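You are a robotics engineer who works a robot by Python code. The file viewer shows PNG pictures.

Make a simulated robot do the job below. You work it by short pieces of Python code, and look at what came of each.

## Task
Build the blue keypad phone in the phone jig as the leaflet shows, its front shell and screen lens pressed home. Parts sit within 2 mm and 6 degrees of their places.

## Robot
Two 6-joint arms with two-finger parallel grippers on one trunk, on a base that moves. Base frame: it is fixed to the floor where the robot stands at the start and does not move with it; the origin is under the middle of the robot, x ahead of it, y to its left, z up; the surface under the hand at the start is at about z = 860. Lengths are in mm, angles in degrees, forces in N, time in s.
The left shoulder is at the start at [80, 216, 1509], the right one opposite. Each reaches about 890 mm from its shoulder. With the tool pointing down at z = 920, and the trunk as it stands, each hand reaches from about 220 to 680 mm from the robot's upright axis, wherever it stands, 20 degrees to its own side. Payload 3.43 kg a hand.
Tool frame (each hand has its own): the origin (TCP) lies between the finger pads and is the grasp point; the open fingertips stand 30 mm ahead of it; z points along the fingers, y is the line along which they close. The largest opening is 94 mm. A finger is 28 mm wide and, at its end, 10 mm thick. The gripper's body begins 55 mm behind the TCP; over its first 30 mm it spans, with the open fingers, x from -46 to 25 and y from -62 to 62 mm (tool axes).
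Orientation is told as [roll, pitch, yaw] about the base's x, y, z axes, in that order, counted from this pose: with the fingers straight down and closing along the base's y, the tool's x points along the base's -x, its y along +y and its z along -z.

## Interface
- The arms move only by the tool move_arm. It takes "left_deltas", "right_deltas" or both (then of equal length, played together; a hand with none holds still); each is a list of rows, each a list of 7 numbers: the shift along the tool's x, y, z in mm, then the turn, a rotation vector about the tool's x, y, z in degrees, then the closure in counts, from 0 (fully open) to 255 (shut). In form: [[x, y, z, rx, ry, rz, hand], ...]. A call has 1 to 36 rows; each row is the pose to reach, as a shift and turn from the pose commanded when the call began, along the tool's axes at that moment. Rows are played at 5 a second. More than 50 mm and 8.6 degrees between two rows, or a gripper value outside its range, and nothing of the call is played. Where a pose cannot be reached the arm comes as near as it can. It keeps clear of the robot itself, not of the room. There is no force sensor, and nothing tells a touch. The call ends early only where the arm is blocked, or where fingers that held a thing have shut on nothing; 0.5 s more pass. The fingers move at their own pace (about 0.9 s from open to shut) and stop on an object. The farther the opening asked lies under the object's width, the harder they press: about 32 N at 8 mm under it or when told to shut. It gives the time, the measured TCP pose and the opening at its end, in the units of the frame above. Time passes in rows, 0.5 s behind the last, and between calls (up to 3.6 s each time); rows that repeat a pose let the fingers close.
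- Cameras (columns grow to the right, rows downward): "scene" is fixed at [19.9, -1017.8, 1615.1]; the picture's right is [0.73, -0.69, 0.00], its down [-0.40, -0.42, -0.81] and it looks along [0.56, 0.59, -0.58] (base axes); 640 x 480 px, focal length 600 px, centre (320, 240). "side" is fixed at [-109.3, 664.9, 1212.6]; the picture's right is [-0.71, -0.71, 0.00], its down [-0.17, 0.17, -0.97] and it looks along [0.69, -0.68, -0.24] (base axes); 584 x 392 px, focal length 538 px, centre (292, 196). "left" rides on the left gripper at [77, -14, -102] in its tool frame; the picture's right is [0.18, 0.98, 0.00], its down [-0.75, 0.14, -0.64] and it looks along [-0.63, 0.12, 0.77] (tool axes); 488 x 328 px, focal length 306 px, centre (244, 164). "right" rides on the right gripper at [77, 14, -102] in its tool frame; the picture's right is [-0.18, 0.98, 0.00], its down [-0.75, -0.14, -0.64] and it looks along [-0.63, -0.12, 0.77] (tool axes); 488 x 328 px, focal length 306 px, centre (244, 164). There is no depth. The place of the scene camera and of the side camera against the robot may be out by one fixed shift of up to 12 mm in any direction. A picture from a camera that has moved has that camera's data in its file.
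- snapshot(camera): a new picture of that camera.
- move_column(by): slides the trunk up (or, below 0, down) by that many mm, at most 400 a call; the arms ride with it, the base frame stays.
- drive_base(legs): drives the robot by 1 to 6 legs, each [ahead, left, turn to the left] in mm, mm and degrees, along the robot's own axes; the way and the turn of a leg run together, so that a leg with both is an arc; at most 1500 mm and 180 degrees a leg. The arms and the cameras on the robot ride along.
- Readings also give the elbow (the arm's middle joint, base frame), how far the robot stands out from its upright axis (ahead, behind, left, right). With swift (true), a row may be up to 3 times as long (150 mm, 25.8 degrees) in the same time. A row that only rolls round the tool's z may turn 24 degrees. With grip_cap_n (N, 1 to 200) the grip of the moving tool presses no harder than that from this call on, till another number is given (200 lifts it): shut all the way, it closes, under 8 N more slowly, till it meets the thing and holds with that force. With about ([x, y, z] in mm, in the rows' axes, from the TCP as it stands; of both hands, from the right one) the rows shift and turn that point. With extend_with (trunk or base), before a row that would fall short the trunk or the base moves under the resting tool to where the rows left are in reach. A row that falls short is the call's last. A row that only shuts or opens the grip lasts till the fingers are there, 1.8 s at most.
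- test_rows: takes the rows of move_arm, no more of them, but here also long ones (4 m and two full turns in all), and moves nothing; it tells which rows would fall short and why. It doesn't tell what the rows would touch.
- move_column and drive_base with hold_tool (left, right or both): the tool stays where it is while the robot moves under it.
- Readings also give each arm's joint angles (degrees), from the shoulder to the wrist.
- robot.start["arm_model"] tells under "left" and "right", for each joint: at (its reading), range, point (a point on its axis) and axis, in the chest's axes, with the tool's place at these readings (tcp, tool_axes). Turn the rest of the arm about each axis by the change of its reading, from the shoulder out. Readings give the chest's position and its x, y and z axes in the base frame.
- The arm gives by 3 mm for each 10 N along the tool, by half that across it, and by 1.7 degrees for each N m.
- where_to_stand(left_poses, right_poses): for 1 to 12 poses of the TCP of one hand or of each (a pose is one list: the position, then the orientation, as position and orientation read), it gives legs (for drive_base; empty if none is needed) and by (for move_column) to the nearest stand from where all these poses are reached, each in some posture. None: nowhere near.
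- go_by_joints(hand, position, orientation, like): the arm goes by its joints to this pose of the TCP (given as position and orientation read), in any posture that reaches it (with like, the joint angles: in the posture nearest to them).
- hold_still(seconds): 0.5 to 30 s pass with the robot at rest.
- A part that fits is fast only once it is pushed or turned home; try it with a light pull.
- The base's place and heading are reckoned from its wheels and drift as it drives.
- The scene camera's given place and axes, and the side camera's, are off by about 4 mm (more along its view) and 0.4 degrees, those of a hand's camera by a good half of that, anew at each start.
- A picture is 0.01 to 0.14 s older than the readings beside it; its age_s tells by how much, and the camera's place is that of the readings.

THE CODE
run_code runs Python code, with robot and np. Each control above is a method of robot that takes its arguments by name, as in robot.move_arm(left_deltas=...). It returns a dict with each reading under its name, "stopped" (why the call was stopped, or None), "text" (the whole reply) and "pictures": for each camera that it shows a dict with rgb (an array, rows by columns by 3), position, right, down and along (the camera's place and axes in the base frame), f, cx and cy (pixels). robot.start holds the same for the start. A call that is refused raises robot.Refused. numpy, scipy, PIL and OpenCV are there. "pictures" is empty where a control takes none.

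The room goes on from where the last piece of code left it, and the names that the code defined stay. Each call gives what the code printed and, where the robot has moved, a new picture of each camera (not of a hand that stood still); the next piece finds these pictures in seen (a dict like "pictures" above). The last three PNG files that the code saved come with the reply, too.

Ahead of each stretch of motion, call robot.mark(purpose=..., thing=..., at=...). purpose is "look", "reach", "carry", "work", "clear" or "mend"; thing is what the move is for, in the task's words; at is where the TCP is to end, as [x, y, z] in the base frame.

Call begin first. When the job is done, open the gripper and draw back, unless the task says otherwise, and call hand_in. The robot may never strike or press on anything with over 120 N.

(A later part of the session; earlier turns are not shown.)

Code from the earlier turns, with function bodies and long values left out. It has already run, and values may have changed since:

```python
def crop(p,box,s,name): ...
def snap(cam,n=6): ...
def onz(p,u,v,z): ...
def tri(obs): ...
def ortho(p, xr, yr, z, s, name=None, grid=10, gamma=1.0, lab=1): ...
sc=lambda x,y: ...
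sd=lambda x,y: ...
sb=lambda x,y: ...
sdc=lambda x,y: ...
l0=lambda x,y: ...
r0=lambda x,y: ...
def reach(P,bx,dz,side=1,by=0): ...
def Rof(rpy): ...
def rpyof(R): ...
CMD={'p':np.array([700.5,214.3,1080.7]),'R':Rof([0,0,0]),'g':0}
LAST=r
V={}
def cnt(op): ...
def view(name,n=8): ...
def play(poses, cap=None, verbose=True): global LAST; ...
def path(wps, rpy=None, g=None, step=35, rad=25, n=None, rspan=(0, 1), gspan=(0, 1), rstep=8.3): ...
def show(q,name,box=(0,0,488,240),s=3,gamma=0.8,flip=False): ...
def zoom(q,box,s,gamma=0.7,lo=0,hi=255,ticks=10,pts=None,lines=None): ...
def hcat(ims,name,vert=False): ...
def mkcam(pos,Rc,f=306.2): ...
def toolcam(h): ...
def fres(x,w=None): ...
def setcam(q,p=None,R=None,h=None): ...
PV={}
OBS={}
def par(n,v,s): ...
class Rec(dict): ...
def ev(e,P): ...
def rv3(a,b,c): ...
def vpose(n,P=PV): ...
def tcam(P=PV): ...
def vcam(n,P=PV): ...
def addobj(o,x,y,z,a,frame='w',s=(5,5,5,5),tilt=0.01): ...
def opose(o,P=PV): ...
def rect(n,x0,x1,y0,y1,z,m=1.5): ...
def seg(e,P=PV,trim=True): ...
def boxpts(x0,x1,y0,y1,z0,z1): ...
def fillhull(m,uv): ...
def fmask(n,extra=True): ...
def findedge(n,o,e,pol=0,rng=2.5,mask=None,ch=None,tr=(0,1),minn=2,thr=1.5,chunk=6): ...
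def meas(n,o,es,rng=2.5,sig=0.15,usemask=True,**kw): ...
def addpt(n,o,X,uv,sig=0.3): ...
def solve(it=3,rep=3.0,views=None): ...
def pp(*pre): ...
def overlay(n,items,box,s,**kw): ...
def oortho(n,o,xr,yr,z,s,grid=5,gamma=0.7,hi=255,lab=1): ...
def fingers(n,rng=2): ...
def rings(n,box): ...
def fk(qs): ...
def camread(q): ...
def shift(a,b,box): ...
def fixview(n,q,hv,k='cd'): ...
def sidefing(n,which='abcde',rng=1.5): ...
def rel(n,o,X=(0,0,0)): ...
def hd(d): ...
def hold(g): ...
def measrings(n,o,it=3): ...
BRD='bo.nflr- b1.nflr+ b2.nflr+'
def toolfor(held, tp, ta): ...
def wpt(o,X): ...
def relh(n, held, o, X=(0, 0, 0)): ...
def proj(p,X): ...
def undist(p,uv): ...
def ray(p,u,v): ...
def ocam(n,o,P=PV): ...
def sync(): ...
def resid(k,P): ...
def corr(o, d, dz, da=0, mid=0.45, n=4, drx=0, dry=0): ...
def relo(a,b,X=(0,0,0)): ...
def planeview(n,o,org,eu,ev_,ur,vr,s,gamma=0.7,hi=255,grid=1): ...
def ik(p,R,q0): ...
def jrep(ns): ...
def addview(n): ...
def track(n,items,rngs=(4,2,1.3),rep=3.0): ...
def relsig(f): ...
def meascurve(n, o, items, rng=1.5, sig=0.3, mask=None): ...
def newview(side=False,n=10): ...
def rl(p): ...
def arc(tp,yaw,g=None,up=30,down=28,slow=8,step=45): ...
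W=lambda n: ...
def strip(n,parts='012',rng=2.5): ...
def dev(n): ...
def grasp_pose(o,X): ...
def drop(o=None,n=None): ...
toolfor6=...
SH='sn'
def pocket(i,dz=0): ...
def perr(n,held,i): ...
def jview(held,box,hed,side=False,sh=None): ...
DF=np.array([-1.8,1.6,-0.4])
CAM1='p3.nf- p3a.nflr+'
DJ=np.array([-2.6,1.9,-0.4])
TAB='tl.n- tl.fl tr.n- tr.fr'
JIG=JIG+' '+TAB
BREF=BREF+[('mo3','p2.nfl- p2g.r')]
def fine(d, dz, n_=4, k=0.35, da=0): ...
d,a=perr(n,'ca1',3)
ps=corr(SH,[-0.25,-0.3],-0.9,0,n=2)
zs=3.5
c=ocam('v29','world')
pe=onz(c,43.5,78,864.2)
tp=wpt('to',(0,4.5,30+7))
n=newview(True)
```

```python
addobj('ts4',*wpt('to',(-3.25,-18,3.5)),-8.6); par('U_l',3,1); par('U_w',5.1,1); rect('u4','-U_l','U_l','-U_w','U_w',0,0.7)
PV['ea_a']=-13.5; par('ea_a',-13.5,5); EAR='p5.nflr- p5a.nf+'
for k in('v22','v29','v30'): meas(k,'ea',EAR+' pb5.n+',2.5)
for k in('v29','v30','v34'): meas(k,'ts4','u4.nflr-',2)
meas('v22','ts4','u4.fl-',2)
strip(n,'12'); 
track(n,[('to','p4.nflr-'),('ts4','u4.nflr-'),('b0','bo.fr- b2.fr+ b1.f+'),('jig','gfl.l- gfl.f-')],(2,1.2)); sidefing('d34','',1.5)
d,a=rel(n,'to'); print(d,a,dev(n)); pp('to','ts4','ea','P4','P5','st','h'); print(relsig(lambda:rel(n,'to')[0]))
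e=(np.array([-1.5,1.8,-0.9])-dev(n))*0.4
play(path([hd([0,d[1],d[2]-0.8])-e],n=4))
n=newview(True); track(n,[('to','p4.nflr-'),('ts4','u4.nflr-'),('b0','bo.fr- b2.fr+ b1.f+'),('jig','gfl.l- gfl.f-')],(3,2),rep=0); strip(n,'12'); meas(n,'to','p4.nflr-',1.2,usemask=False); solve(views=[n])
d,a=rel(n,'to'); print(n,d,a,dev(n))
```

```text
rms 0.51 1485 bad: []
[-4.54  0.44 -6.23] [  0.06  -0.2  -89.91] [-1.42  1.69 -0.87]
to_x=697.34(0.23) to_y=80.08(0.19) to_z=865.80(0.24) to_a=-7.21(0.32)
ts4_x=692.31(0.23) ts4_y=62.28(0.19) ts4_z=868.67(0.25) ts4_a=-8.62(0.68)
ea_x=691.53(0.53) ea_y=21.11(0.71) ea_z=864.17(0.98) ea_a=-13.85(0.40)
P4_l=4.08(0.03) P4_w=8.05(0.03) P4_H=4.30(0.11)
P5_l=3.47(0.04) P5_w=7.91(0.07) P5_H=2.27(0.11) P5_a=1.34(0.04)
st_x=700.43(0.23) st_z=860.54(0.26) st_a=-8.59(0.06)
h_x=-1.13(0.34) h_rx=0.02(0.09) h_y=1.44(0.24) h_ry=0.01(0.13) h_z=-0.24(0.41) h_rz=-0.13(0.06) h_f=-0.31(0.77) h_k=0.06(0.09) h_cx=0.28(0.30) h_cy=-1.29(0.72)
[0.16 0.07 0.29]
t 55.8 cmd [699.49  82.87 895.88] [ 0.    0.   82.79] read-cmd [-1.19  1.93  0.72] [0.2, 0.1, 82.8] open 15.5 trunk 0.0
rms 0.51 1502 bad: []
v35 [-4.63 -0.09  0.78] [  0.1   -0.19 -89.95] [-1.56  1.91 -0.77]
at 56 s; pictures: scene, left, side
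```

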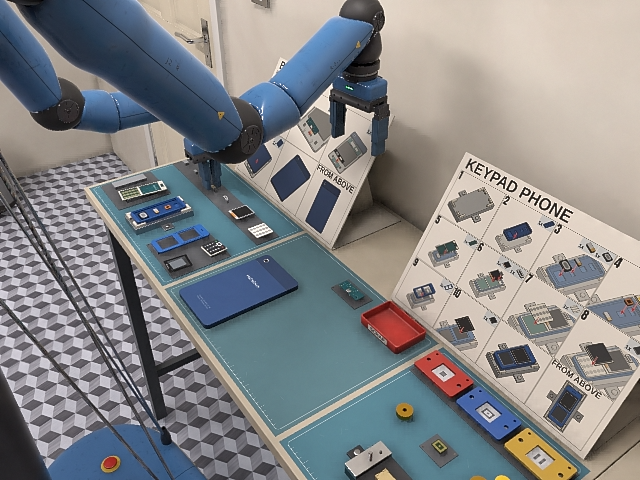

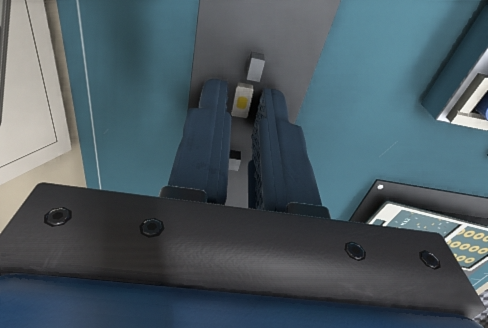

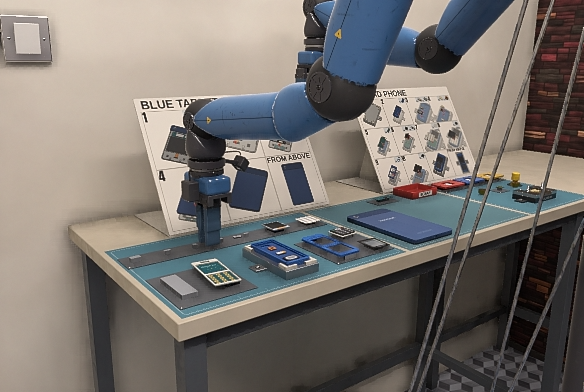

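```python
play(hold(255),cap=8)
n=newview(); track(n,[('ts4','u4.nflr-'),('b0','bo.fr- b2.fr+ b1.f+'),('jig','gfl.l- gfl.f-')],(3,1.5),rep=0); strip(n,'12'); solve(2,rep=0); d,a=rel(n,'to'); print(n,d,a)
addobj('to1',d[0],0.05,d[2],-90,'t',s=(1,0.05,0.2,0.3),tilt=0.5); TO1='p4.lr-'; print(meas(n,'to1',TO1,1.5,usemask=False,tr=(0,0.8))); solve(views=[n]); pp('to1')
overlay(n,[('to1','p4 pb4')],(210,70,280,130),8,ticks=50,hi=200).save('a.png')
```

```text
t 56.7 cmd [699.49  82.87 895.88] [ 0.    0.   82.79] read-cmd [-1.29  1.73  0.92] [0.1, 0.1, 82.8] open 7.1 trunk 0.0
v36 [-4.38 -0.23  0.68] [  0.08  -0.15 -89.94]
['p4.l', 'p4.r']
rms 0.51 1514 bad: []
to1_x=-4.38(1.00) to1_y=0.05(0.05) to1_z=0.68(0.20) to1_a=-90.00(0.30) to1_rx=0.00(0.50) to1_ry=0.00(0.50)
at 57 s; pictures: scene, left, side, a.png
```

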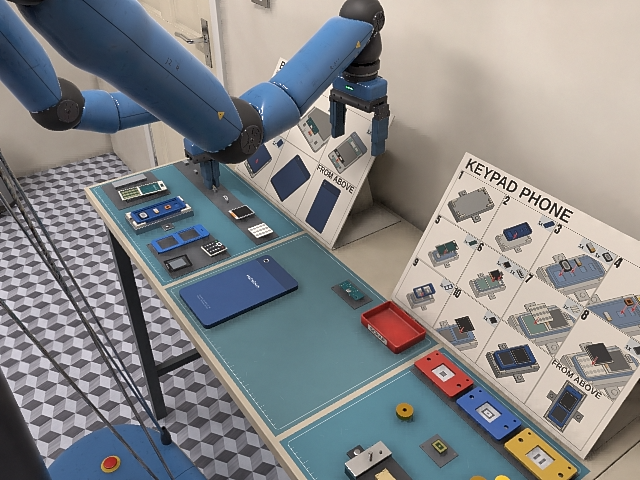

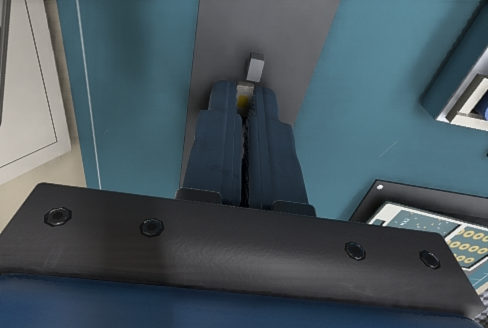

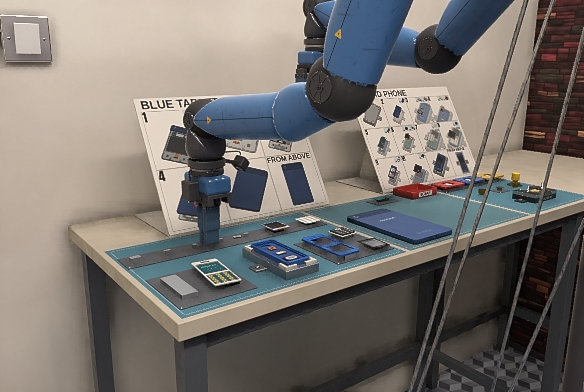

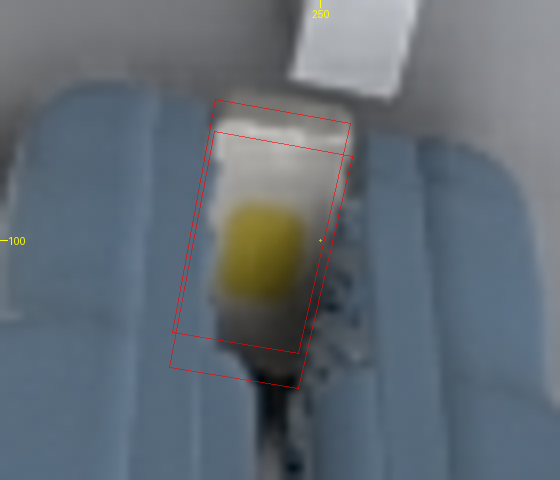

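```python
q=snap('left',24); V['v36']['f32']=q['f32']
hcat([zoom(V['v35'],(225,75,265,125),14,gamma=0.9,hi=200),zoom(V['v36'],(225,75,265,125),14,gamma=0.9,hi=200)],'a.png')
```

```text
at 57 s; pictures: a.png
```

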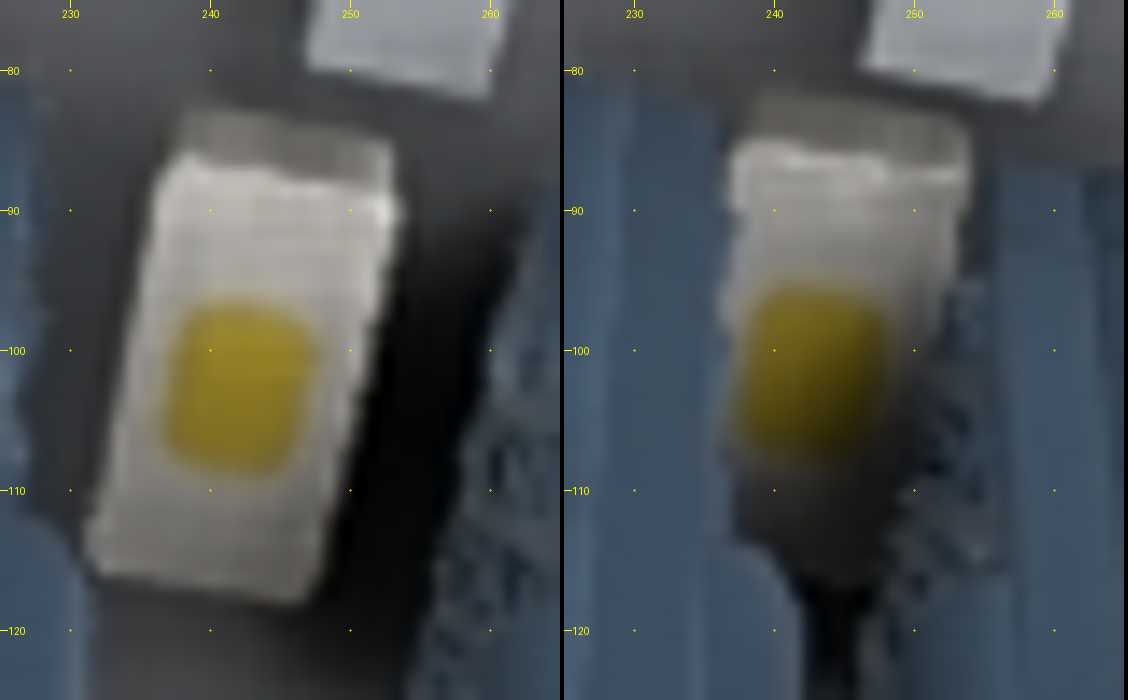

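```python
def led(n,o):
    u,v=proj(ocam(n,o),[0,0,0]); u0,v0=int(u)-9,int(v)-10; a=V[n]['f32'][v0:v0+21,u0:u0+19]
    y=(a[...,0]-a[...,2])/(a[...,0]+10); w=np.clip((y/y.max()-0.35)/0.3,0,1); yy,xx=np.mgrid[:21,:19]
    uv=(u0+.5+(w*xx).sum()/w.sum(),v0+.5+(w*yy).sum()/w.sum()); addpt(n,o,(0,0,0),uv,0.25); return np.array(uv)-[u,v]
print([led(k,'to') for k in('v29','v34','v35')],led('v36','to1')); print(meas('v36','to1','p4.r-',2.5,usemask=False)); solve(views=['v36']); pp('to1')
p,yaw=toolfor('to1',pocket(4,4.7+4.5),PV['sn_a']); print(p,yaw)
robot.mark(purpose="carry",thing="torch LED",at=rl(p-[0,0,3]))
play(arc(p-DJ,yaw+0.05,up=42,down=20,slow=6))
def jview2(held,side=False):
    n=newview(side)
    track(n,[(SH,'so.flr si.flr+ sc.lr+'),('jig','gfr.rf- gfr.n efr.lf- jm.r- tr.fr tl.fl'),('mo3','p2.nfl- p2g.r'),('ca2','p3.nl- p3a.nflr+')],(3,1.5,1.2),rep=0)
    if held: led(n,held)
    solve(2,views=[n]); return n
n=jview2('to1',True); d,a=perr(n,'to1',4)
overlay(n,[('to1','pb4'),(SH,'so si k2t k3t k4'),('jig','gfr efr tr tl')],(130,20,470,200),3.8,ticks=50).save('a.png')
```

```text
[array([-0.08, -0.04]), array([0.04, 0.06]), array([-0.  ,  0.09])] [ 0.56 -1.51]
[]
rms 0.51 1519 bad: []
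to1_x=-5.33(0.14) to1_y=0.06(0.05) to1_z=0.70(0.20) to1_a=-89.98(0.30) to1_rx=0.09(0.49) to1_ry=-0.02(0.50)
[577.89  54.85 918.02] 81.68484859319759
t 58.7 cmd [580.49  52.95 918.42] [ 0.    0.   81.73] read-cmd [-2.59  2.55 -1.92] [-0.1, 0.0, 81.6] open 7.1 trunk 0.0
rms 0.51 1541 bad: []
v37 err [0.1  0.38 3.57] [ 0.17 -0.07  0.01] dev [-2.54  2.29 -1.5 ]
at 59 s; pictures: scene, left, side, a.png
```

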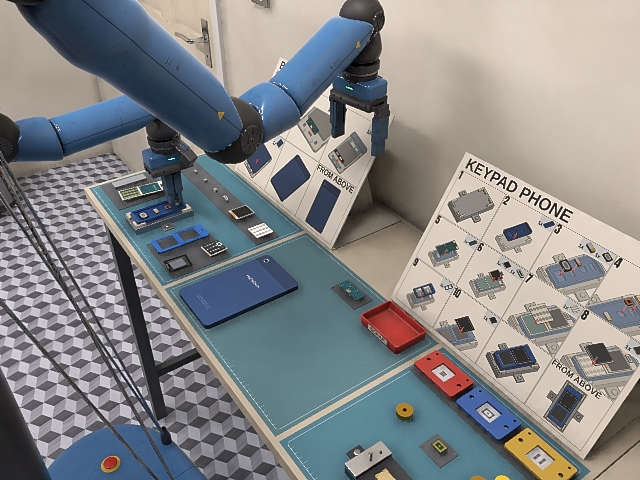

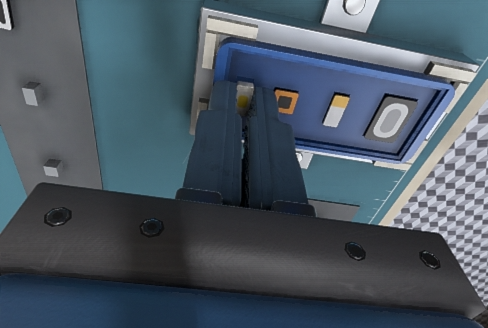

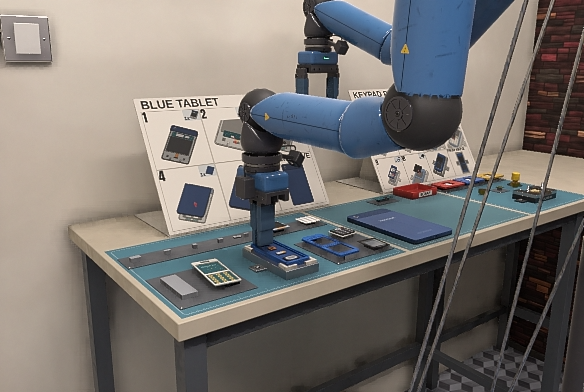

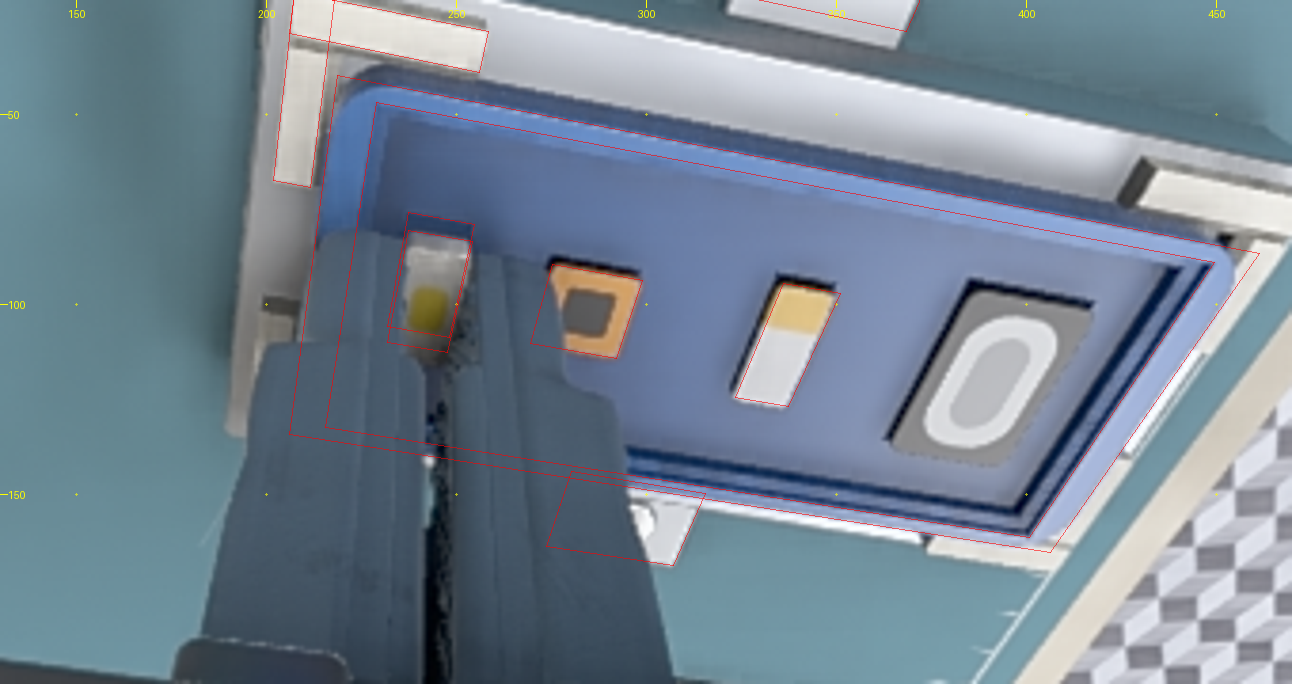

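```python
play(fine(d,-1.9,3,k=0.25))
n=jview2('to1'); d,a=perr(n,'to1',4)
if abs(d[0])<0.36 and abs(d[1])<0.36:
    play(hold(cnt(13)))
    n=jview2(None); addobj('to2',*pocket(4,2.3),PV['sn_a'],tilt=6)
    for r_ in(3,1.5): meas(n,'to2','p4.nflr-',r_,usemask=False); solve(2,rep=0)
    print(relo('to2',SH),PV['K4_x'],dev(n))
overlay(n,[(SH,'k4t k3t')],(210,65,305,130),9,ticks=50,hi=220).save('a.png')
```

```text
t 59.5 cmd [580.35  52.68 916.25] [ 0.    0.   81.73] read-cmd [-2.35  1.02 -1.15] [0.0, 0.0, 81.6] open 7.1 trunk 0.0
rms 0.51 1562 bad: []
v38 err [ 0.09 -0.35  1.7 ] [ 0.21 -0.03  0.04] dev [-2.53  1.8  -1.24]
t 60.0 cmd [580.35  52.68 916.25] [ 0.    0.   81.73] read-cmd [-2.45  1.22 -1.15] [0.0, 0.0, 81.6] open 13.2 trunk 0.0
rms 0.52 1581 bad: [('v39', 'jig', 'jm.r', [0.5, 0.3])]
(array([42.97, -0.61, -1.2 ]), array([-0.24, -0.17, -0.21])) 42.78520516644316 [-2.81  1.83 -1.06]
at 60 s; pictures: scene, left, side, a.png
```

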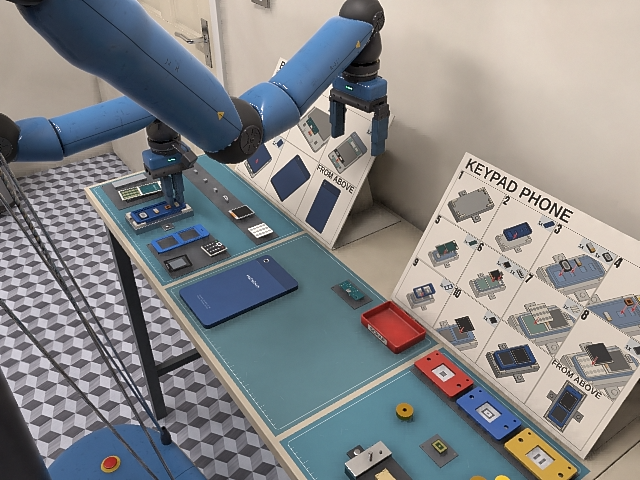

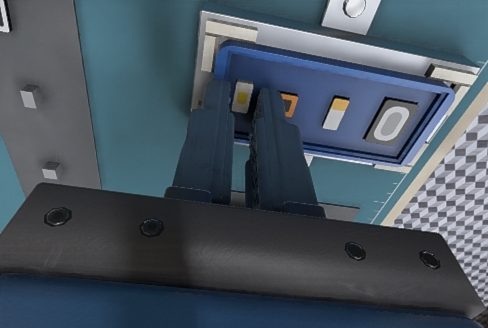

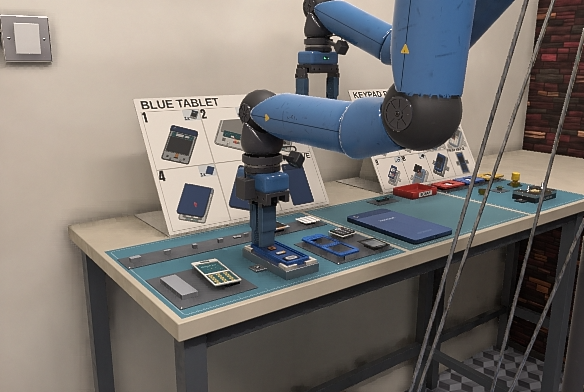

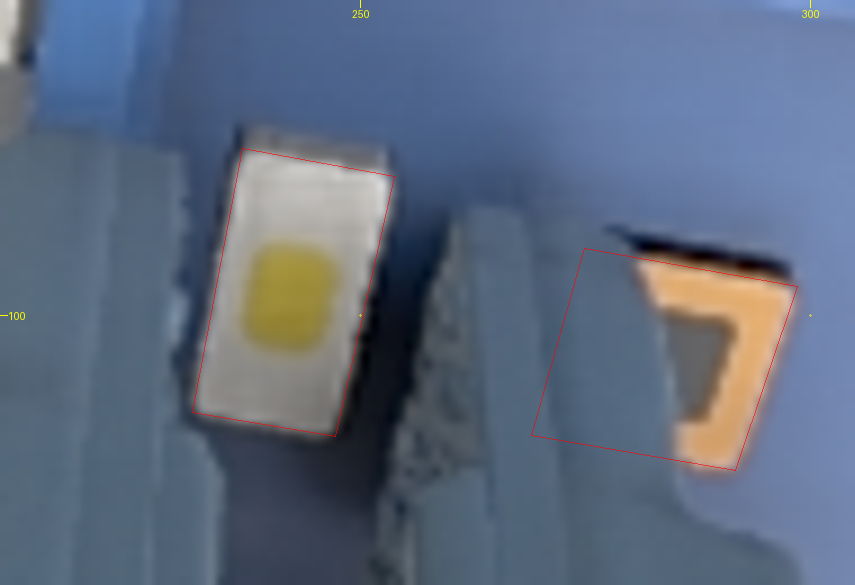

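```python
par('to2_z',pocket(4,2.3)[2],0.3); par('to2_rx',0,0.1); par('to2_ry',0,0.1); solve(2,rep=0)
DB=np.array([-2.3,1.9,-0.6])
tp=wpt('b0',(0,0,30-1.3)); robot.mark(purpose="reach",thing="circuit board",at=rl(tp))
play(arc(tp-DB,PV['b0_a']+0.1,cnt(54),up=26,down=30,slow=8))
n=newview(True); track(n,[('b0','rings'),('b0',BRD+' b3.nflr+'),('jig','tl.n- tl.fl')]); print(n,rel(n,'b0'),dev(n)); pp('B','b0','S')
hcat([overlay(n,[('b0','bo b3')],(0,0,350,220),2.5,ticks=50,gamma=0.9),zoom(V['d'+n[1:]],(205,230,320,290),6)],'a.png',True)
```

```text
t 64.3 cmd [562.87 172.67 901.38] [  0.     0.   -14.95] read-cmd [-3.17  1.73  0.02] [0.0, -0.1, -14.9] open 54.2 trunk 0.0
rms 0.54 1618 bad: [('v40', 'b0', 'bo.l', [0.6, 0.3]), ('v40', 'b0', 'b1.r', [0.8, 0.7])]
v40 (array([0.93, 0.67, 1.7 ]), array([-0.12, -0.01, -0.08])) [-3.39  1.47 -1.  ]
B_L=53.08(0.07) B_W=22.42(0.03) B_a=-49.64(0.07) B_b=-8.92(0.03) B_w=20.21(0.03) B_c=-4.88(0.03) B_e=41.34(0.06) B_w2=20.29(0.03) B_d=1.53(0.02) B_rx=-43.87(0.06) B_px=8.15(0.01) B_py=12.59(0.02) B_g=43.81(0.09) B_h=51.07(0.09) B_w3=8.11(0.05) B_H=2.40(3.00)
b0_x=560.56(0.16) b0_y=174.60(0.15) b0_z=872.08(0.15) b0_a=-15.05(0.06) b0_rx=-0.01(0.03) b0_ry=0.01(0.03)
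S_L=58.12(0.08) S_W=25.04(0.03) S_l=53.31(0.07) S_w=22.86(0.03) S_d1=1.83(0.03) S_l2=51.44(0.08) S_w2=20.99(0.03) S_d2=4.78(0.05) S_H=8.78(0.21)
at 64 s; pictures: scene, left, side, a.png
```

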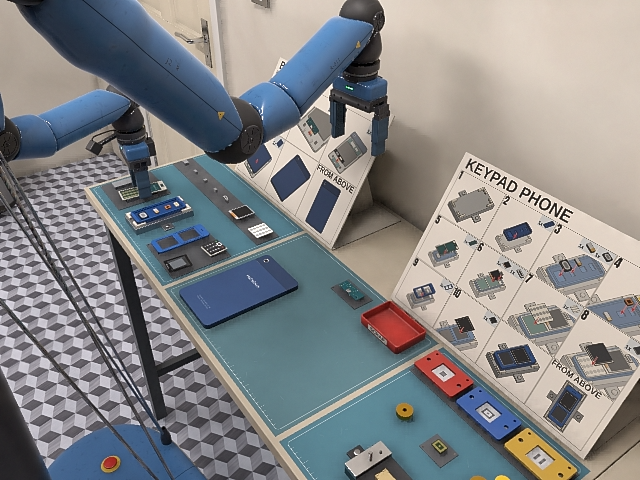

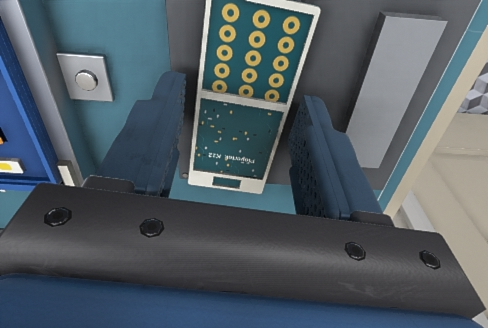

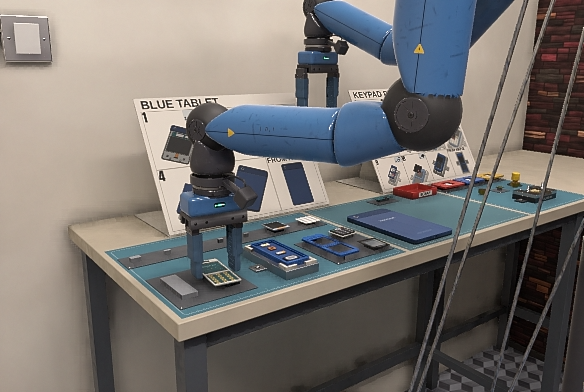

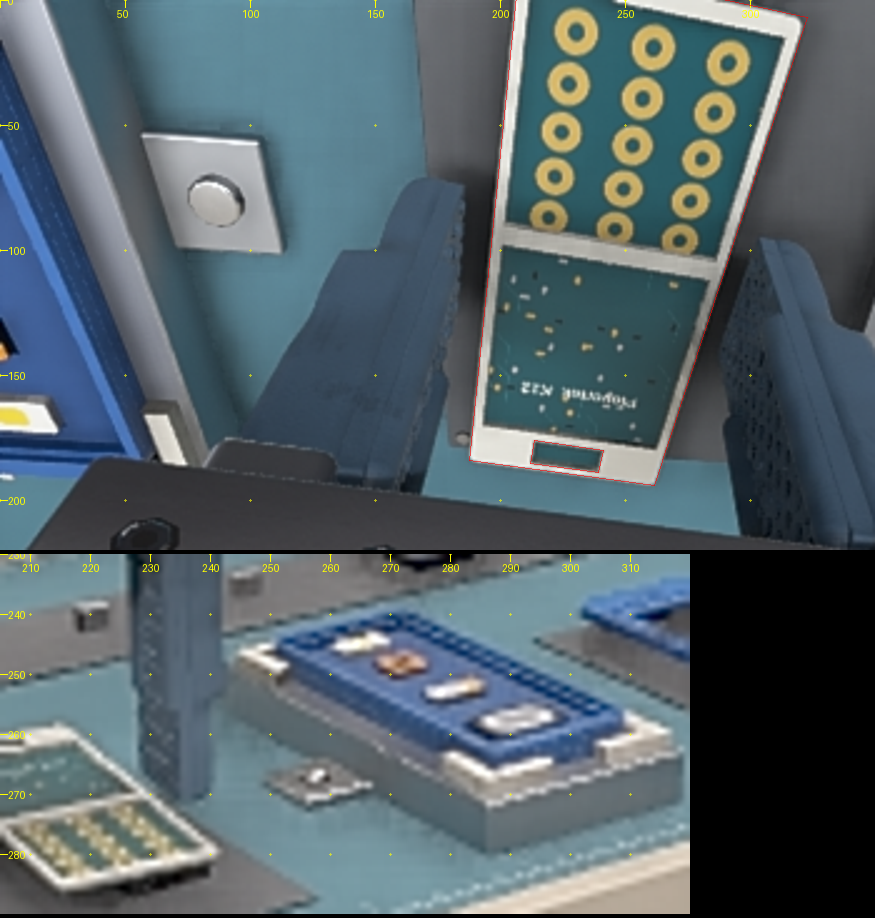

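```python
play(hold(255),cap=12)
n=newview(); addobj('b1',0.9,0.05,1.7,0,'t',tilt=1.5)
BRD2='bo.nflr- b1.nfl+ b2.nfl+ b3.nflr+'
track(n,[('b1','rings'),('b1',BRD2)],(3,1.5,1.2)); pp('b1')
assert 43.5<LAST['left_opening']<45.5 and abs(PV['b1_ry'])<2
p,rp=toolfor6('b1',wpt(SH,(0,0,3.3+3.0)),PV['sn_a']); robot.mark(purpose="carry",thing="circuit board",at=rl(p-[0,0,4])); p=p-DJ
a_=path([CMD['p']+[0,0,36],p+[0,0,20],p+[0,0,6]],rp-[0.05,0.1,-0.15],step=30,rad=18,rspan=(.2,.8))
play(a_+[(p+[0,0,t],a_[-1][1],255) for t in(2.4,0.6,0)])
JIG3='gnr.rf- jm.r- gfl.ln- '+TAB
def bview(o,side=False):
    n=newview(side); t,_=opose('b1'); addobj(o,*t,0,'t',tilt=1.5); V[n]['occ']=[(o,(-52,52,-21.3,21.3,-3,0))]
    track(n,[(o,'rings'),(o,BRD2),('jig',JIG3),(SH,'so.lr')],(3,1.5,1.2)); d,a=relh(n,o,SH,(0,0,-3.3)); print(n,d,a,dev(n)); return n,d,a
n,d,a=bview('b2'); pp('b2')
overlay(n,[(SH,'si'),('jig','gfl gnr tl tr')],(130,0,370,220),3.5,ticks=50,gamma=0.9).save('a.png')
```

```text
t 65.8 cmd [562.87 172.67 901.38] [  0.     0.   -14.95] read-cmd [-2.87  2.13  0.22] [-0.1, 0.0, -14.9] open 44.3 trunk 0.0
rms 0.55 1646 bad: [('v41', 'b1', 'bo.l', [0.6, 0.3])]
b1_x=0.79(0.12) b1_y=0.18(0.04) b1_z=0.98(0.19) b1_a=-0.07(0.07) b1_rx=-0.27(0.20) b1_ry=-0.13(0.10)
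t 69.0 cmd [536.43  53.76 920.03] [ 0.22  0.03 -8.13] read-cmd [-2.23  2.74  0.07] [0.1, 0.0, -8.3] open 44.3 trunk 0.0
rms 0.56 1681 bad: [('v42', 'b2', 'bo.l', [0.7, 0.7]), ('v42', 'sn', 'so.r', [-0.6, -0.4])]
v42 [-0.04  1.04  3.41] [-0.01 -0.08  0.02] [-2.52  2.99 -0.05]
b2_x=0.80(0.11) b2_y=0.17(0.04) b2_z=1.01(0.18) b2_a=-0.07(0.07) b2_rx=-0.24(0.20) b2_ry=-0.11(0.10)
at 69 s; pictures: scene, left, side, a.png
```

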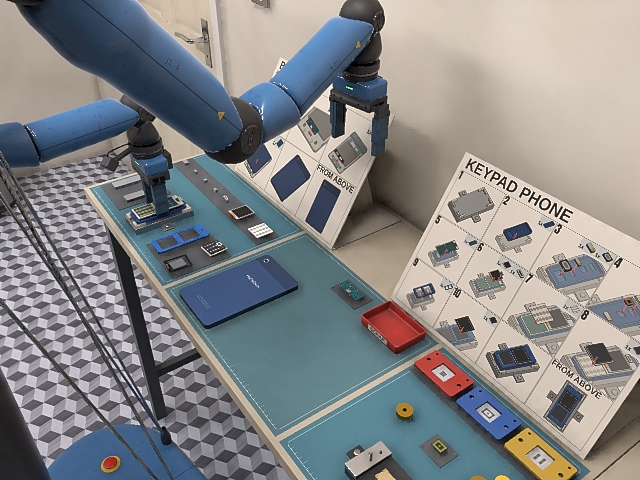

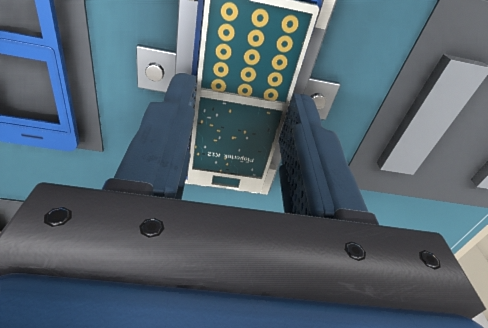

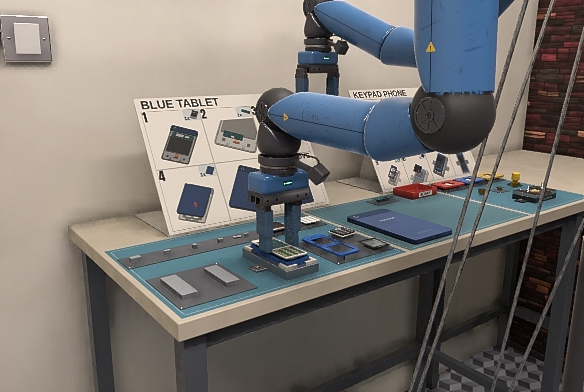

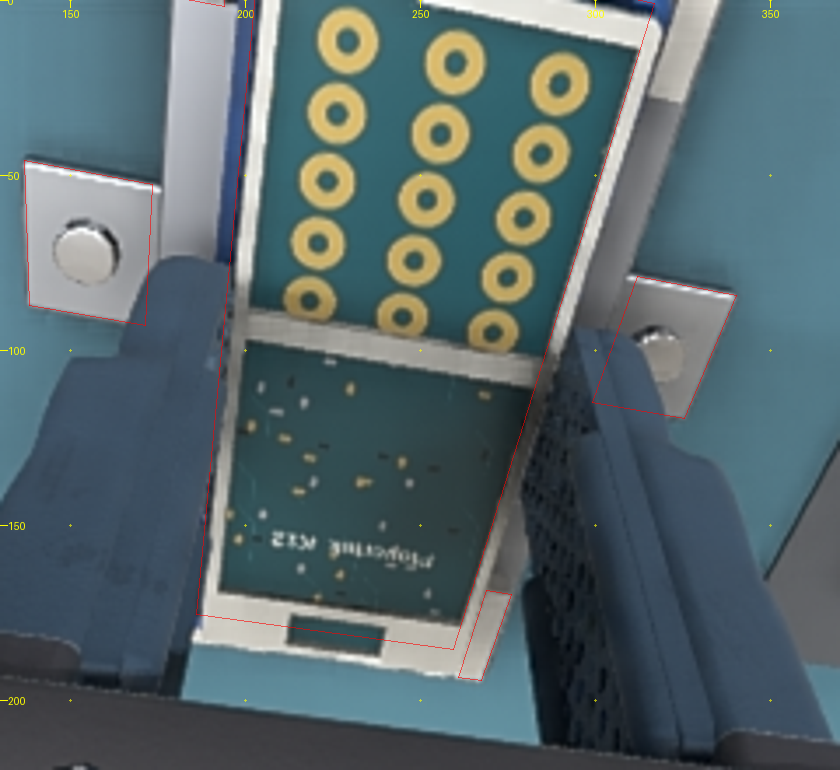

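```python
OBS.pop(('v42','sn','so.r'),None); OBS.pop(('v42','sn','so.l'),None)
BRD2='bo.nfr- b1.nfl+ b2.nfl+ b3.nflr+'
def bview(o,side=False):
    n=newview(side); t,_=opose('b1'); addobj(o,*t,0,'t',tilt=1.5); V[n]['occ']=[(o,(-52,52,-21.3,21.3,-3,0))]
    track(n,[(o,'rings'),(o,BRD2),('jig',JIG3)],(3,1.5,1.2)); d,a=relh(n,o,SH,(0,0,-3.3)); print(n,d,a,dev(n)); return n,d,a
solve(2,rep=0); d,a=relh(n,'b2',SH,(0,0,-3.3)); print(d,a)
play(fine(d,-(d[2]-0.3),4,k=0.3))
n,d,a=bview('b3'); pp('b3')
```

```text
[-0.01  1.14  3.35] [-0.07 -0.09 -0.04]
t 70.3 cmd [536.3   52.99 917.07] [ 0.22  0.03 -8.13] read-cmd [-3.4   1.61 -1.57] [0.0, 0.1, -8.3] open 44.3 trunk 0.0
rms 0.56 1713 bad: []
v43 [-0.02 -0.92 -0.29] [-0.45  0.06 -0.04] [-2.64  1.84 -0.94]
b3_x=0.79(0.11) b3_y=0.18(0.04) b3_z=1.19(0.18) b3_a=-0.07(0.07) b3_rx=-0.57(0.20) b3_ry=-0.03(0.10)
at 70 s; pictures: scene, left, side
```

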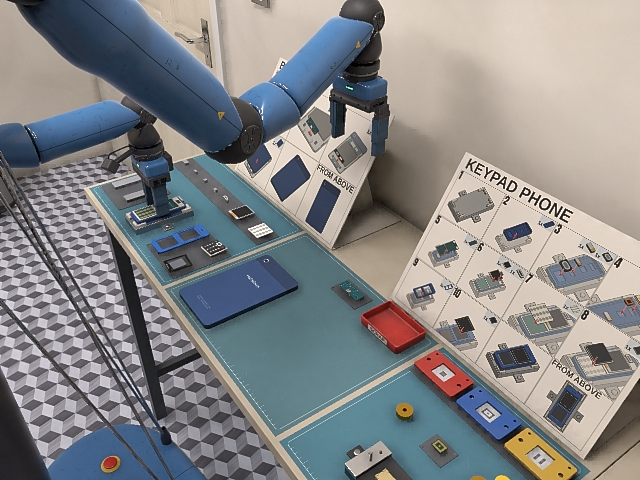

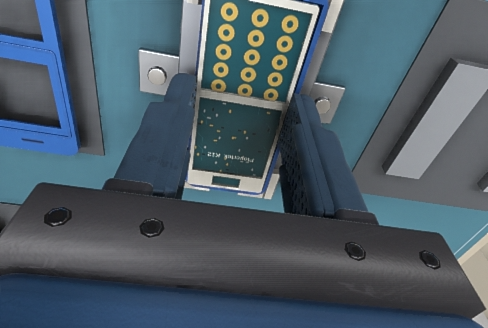

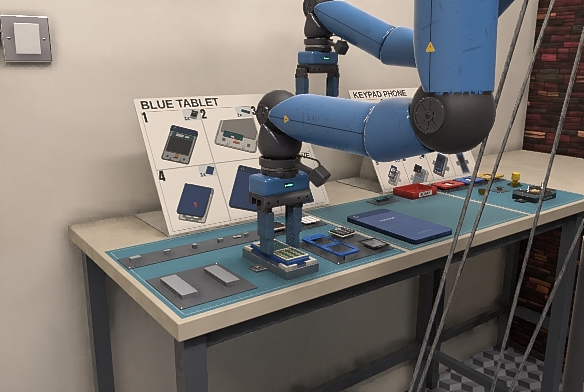

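```python
Rs=opose(SH)[1]
def nudge(*ds,g=None): return [(CMD['p']+Rs@np.array(d_,float),CMD['R'].copy(),CMD['g']) for d_ in ds]
play(nudge((0,0.5,0.1),(0,0.8,-0.2),(0,0.8,-0.9)))
n,d,a=bview('b4'); pp('b4')
overlay(n,[(SH,'si so')],(170,0,340,205),4.5,ticks=50,gamma=0.9).save('a.png')
```

```text
t 71.2 cmd [536.42  53.78 916.17] [ 0.22  0.03 -8.13] read-cmd [-2.32  2.82  0.93] [0.1, 0.0, -8.3] open 44.3 trunk 0.0
rms 0.56 1746 bad: []
v44 [-0.28  0.34 -0.6 ] [-0.35 -0.12 -0.04] [-2.88  2.31 -0.36]
b4_x=0.80(0.11) b4_y=0.17(0.04) b4_z=1.20(0.18) b4_a=-0.07(0.07) b4_rx=-0.57(0.20) b4_ry=-0.12(0.10)
at 71 s; pictures: scene, side, a.png
```

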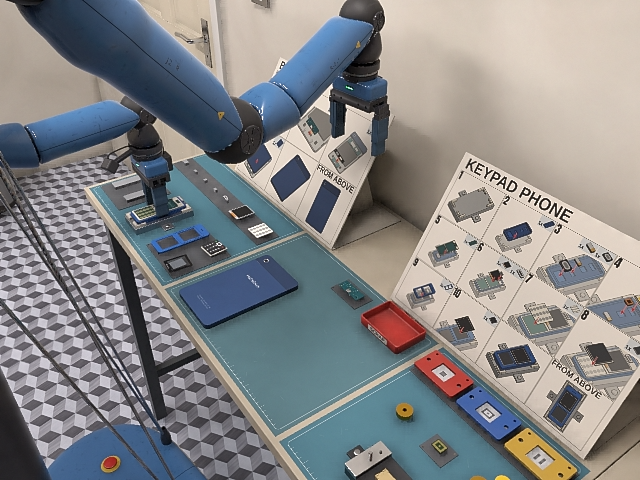

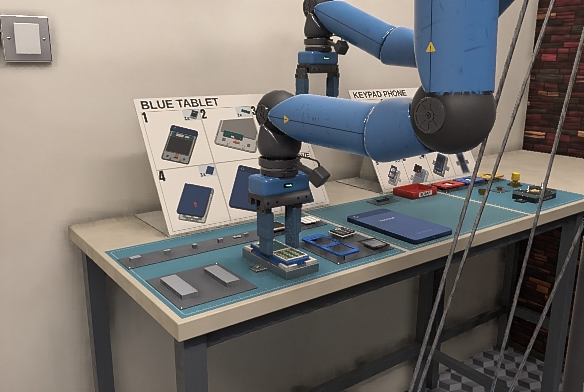

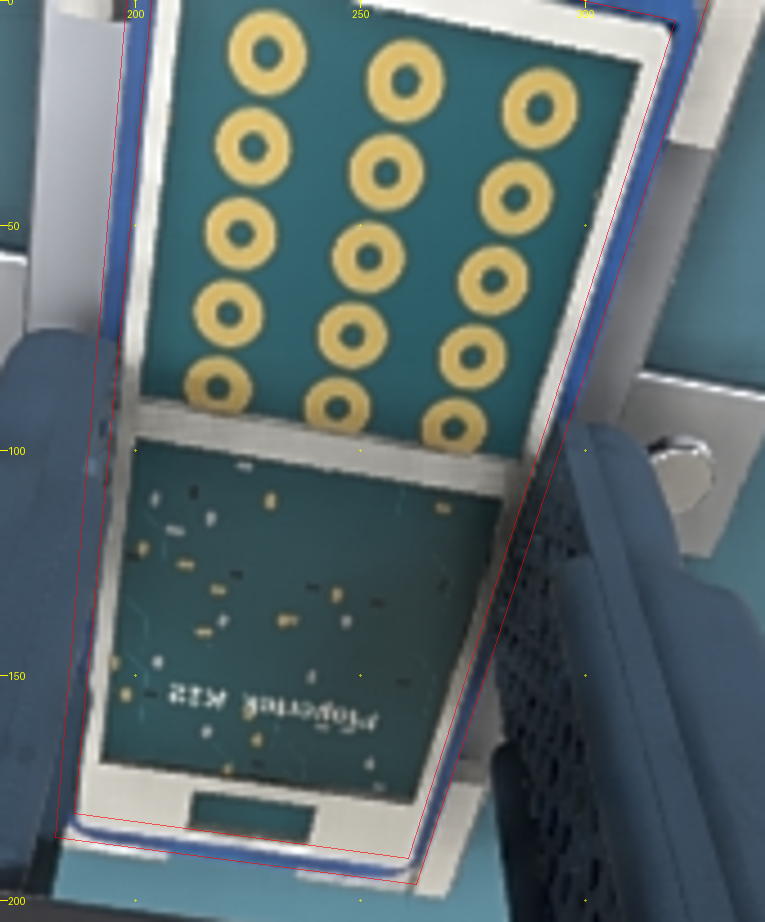

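```python
ps=nudge((0.15,-0.1,-0.8)); play(ps+[(ps[-1][0],ps[-1][1],cnt(53))])
n=newview(True); addobj('bn',*wpt(SH,(0,0,1.4)),PV['sn_a'],tilt=2); addobj('s2',*opose(SH)[0],PV['sn_a'],s=(0.5,0.5,0.1,0.3))
track(n,[('bn','rings'),('bn',BRD2),('jig',JIG3)],(3,1.5,1.2),rep=0); meas(n,'s2','so.lr',1.2); solve(views=[n]); print(n,relo('bn',SH),relo('s2',SH),dev(n))
overlay(n,[(SH,'so')],(170,0,340,205),4.5,ticks=50,gamma=0.9).save('a.png')
addobj('sc',674,-65,871.5,-8)
hcat([oortho(k,'sc',(-30,30),(-30,30),0,8,gamma=0.9,lab=2) for k in('v23','v24')],'b.png')
```

```text
t 72.1 cmd [536.55  53.66 915.37] [ 0.22  0.03 -8.13] read-cmd [-2.65  2.04 -0.47] [0.1, 0.1, -8.3] open 53.1 trunk 0.0
rms 0.56 1782 bad: []
v45 (array([-0.22,  0.15,  1.27]), array([-0.15,  0.  , -0.08])) (array([0.  , 0.03, 0.01]), array([ 0.01, -0.  , -0.25])) [-2.72  2.45 -0.29]
at 72 s; pictures: scene, left, side, a.png, b.png
```

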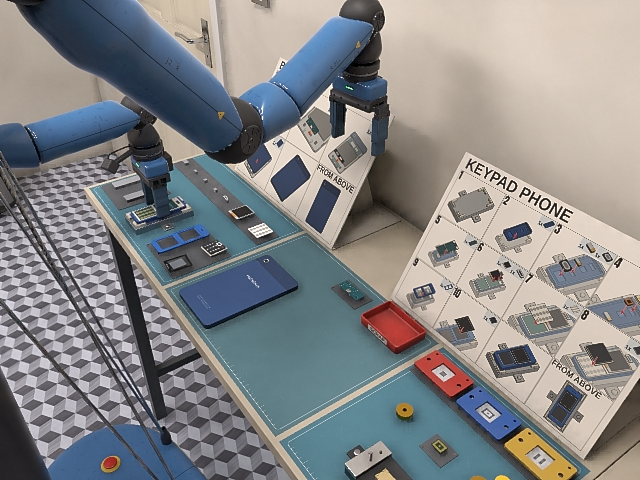

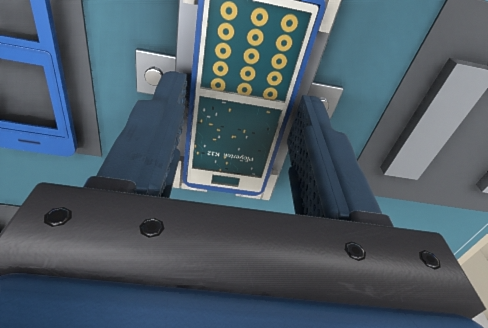

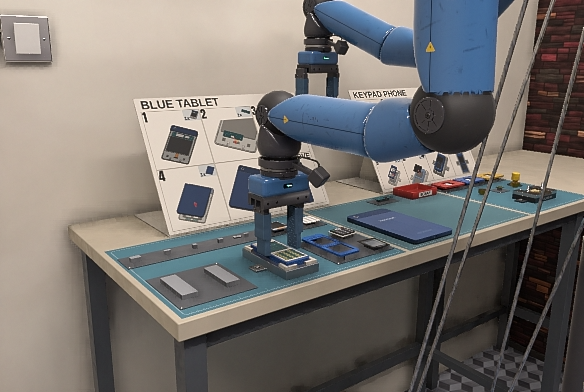

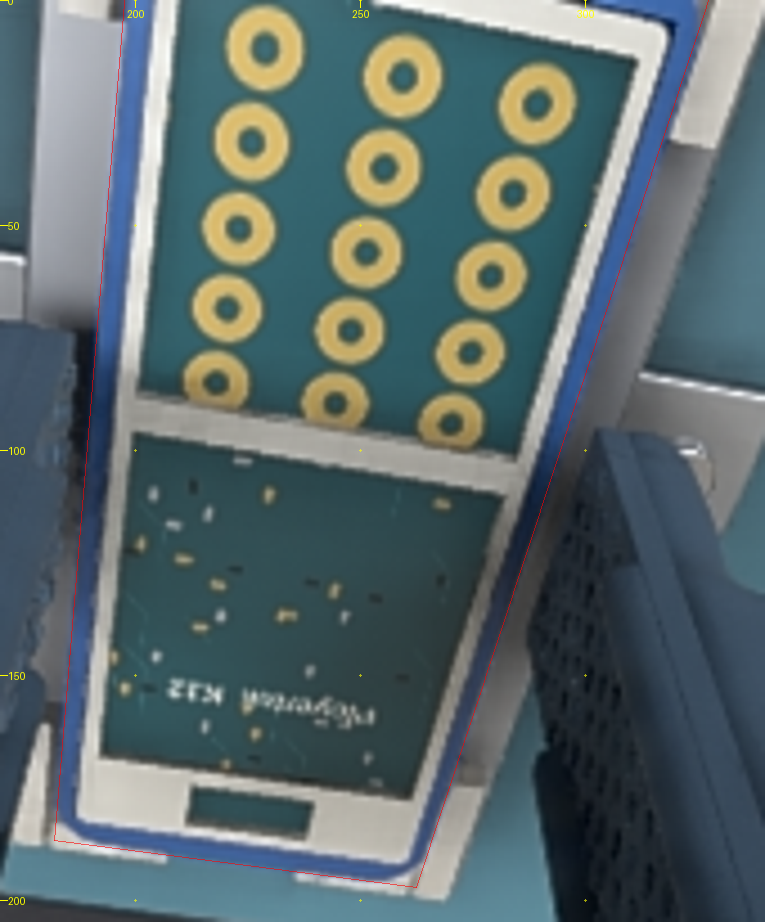

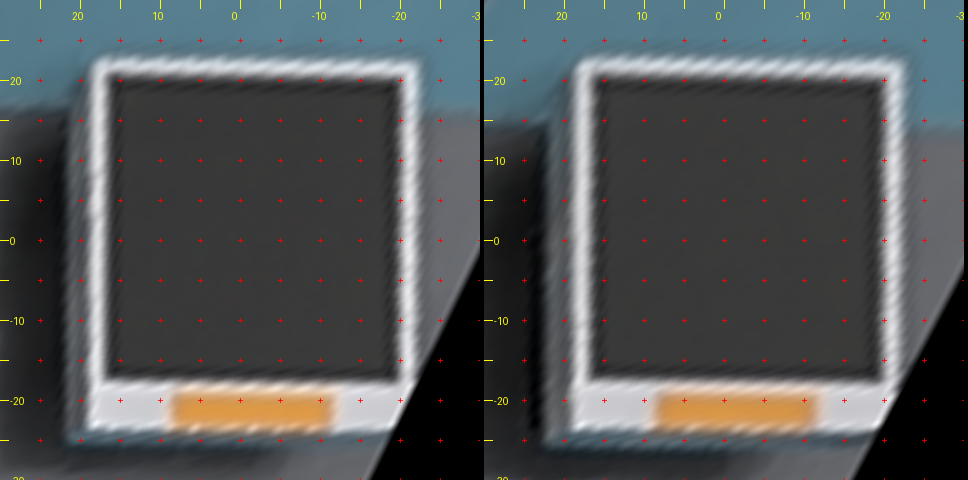

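```python
par('bn_rx',0,0.05); par('bn_ry',0,0.05); par('ea_z',863.6,0.7); drop('s2'); solve(2,rep=0)
DF=np.array([-1.5,1.8,-0.9])
tp=wpt('ea',(0,4.5,30+8)); robot.mark(purpose="reach",thing="earpiece",at=rl(tp-[0,0,9]))
play(arc(tp-DF,PV['ea_a']+90,cnt(16),up=26,down=30,slow=6))
n=newview(True); track(n,[('ea',EAR)],rep=0); strip(n,'123'); track(n,[('ea',EAR+' pb5.r+'),('ts4','u4.nflr-'),('jig','efl.f- gfl.l-')],(2,1.2)); print(n,rel(n,'ea'),dev(n)); pp('ea','P5','st')
overlay(n,[('ea','p5'),('ts4','u4'),('jig','efl')],(150,0,488,200),3.5,ticks=50,gamma=0.9).save('a.png')
```

```text
t 76.0 cmd [694.32  23.34 902.49] [ 0.    0.   76.14] read-cmd [-2.52  0.46 -2.09] [0.1, 0.0, 76.0] open 17.3 trunk 0.0
rms 0.56 1792 bad: []
v46 (array([-3.4 , -0.36, -7.34]), array([ -0.12,  -0.09, -89.91])) [-2.16  0.69 -1.56]
ea_x=691.65(0.20) ea_y=20.73(0.20) ea_z=863.59(0.21) ea_a=-13.88(0.37)
P5_l=3.46(0.03) P5_w=7.96(0.03) P5_H=2.34(0.10) P5_a=1.36(0.03)
st_x=700.38(0.18) st_z=860.44(0.20) st_a=-8.62(0.06)
at 76 s; pictures: scene, left, side, a.png
```

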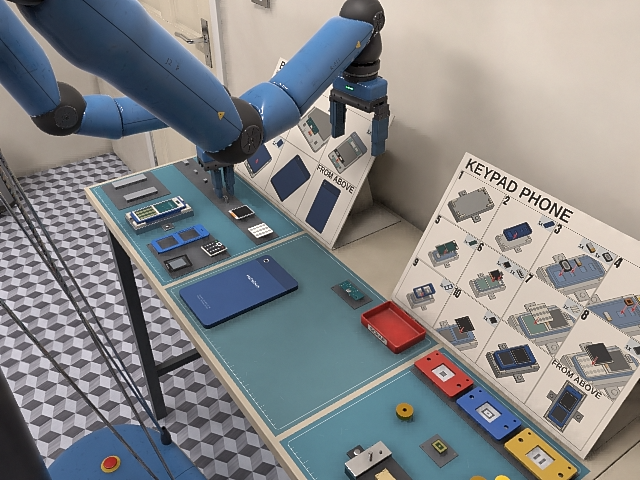

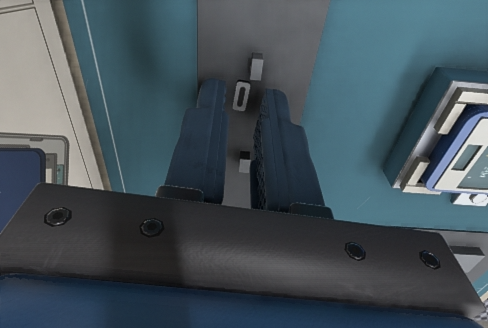

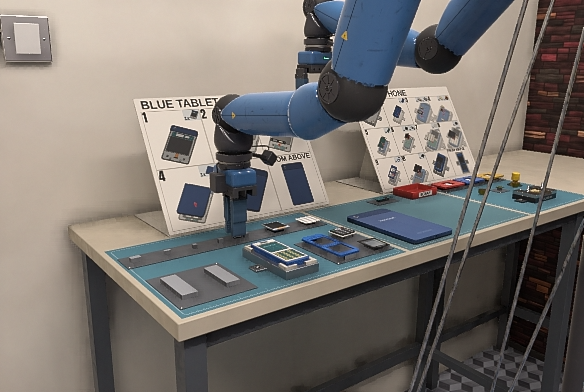

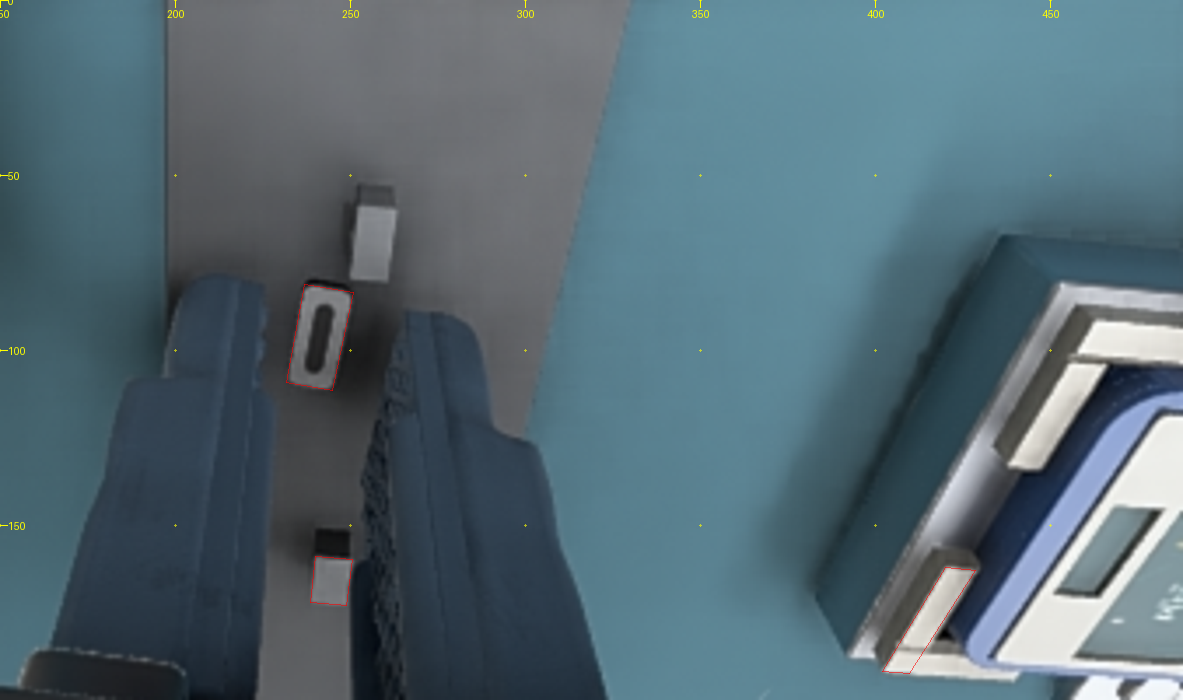

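```python
c=ocam(n,'world'); ps5=onz(c,256.3,69.5,868.6); addobj('ts5',*ps5,-8.6); par('ts5_z',868.6,0.2); par('U5_l',2.6,1); par('U5_w',5.1,1); rect('u5','-U5_l','U5_l','-U5_w','U5_w',0,0.7)
EREF=[('ts4','u4.nflr-'),('ts5','u5.nflr-'),('jig','efl.f- gfl.l- efr.fl-'),('bn','bo.f- b3.nflr+')]
track(n,EREF,(2,1.2)); print(rel(n,'ts5',(0,PV['U5_w'],0))[0]); d,a=rel(n,'ea')
e=(DF-dev(n))*0.4
play(path([hd([1.0,d[1],d[2]-0.8])-e],n=4))
n=newview(); track(n,EREF+[('ea',EAR)],(3,2),rep=0); strip(n,'123'); solve(views=[n])
d,a=rel(n,'ea'); print(n,d,a,dev(n))
```

```text
rms 0.56 1803 bad: []
[-15.73   4.16  -2.41]
t 77.1 cmd [694.64  23.75 894.03] [ 0.    0.   76.14] read-cmd [-1.24  2.25 -0.03] [0.1, 0.0, 76.0] open 17.3 trunk 0.0
rms 0.56 1823 bad: []
v47 [-4.68  0.19  0.09] [ -0.09  -0.09 -89.87] [-1.65  1.39 -0.51]
at 77 s; pictures: scene, left, side
```

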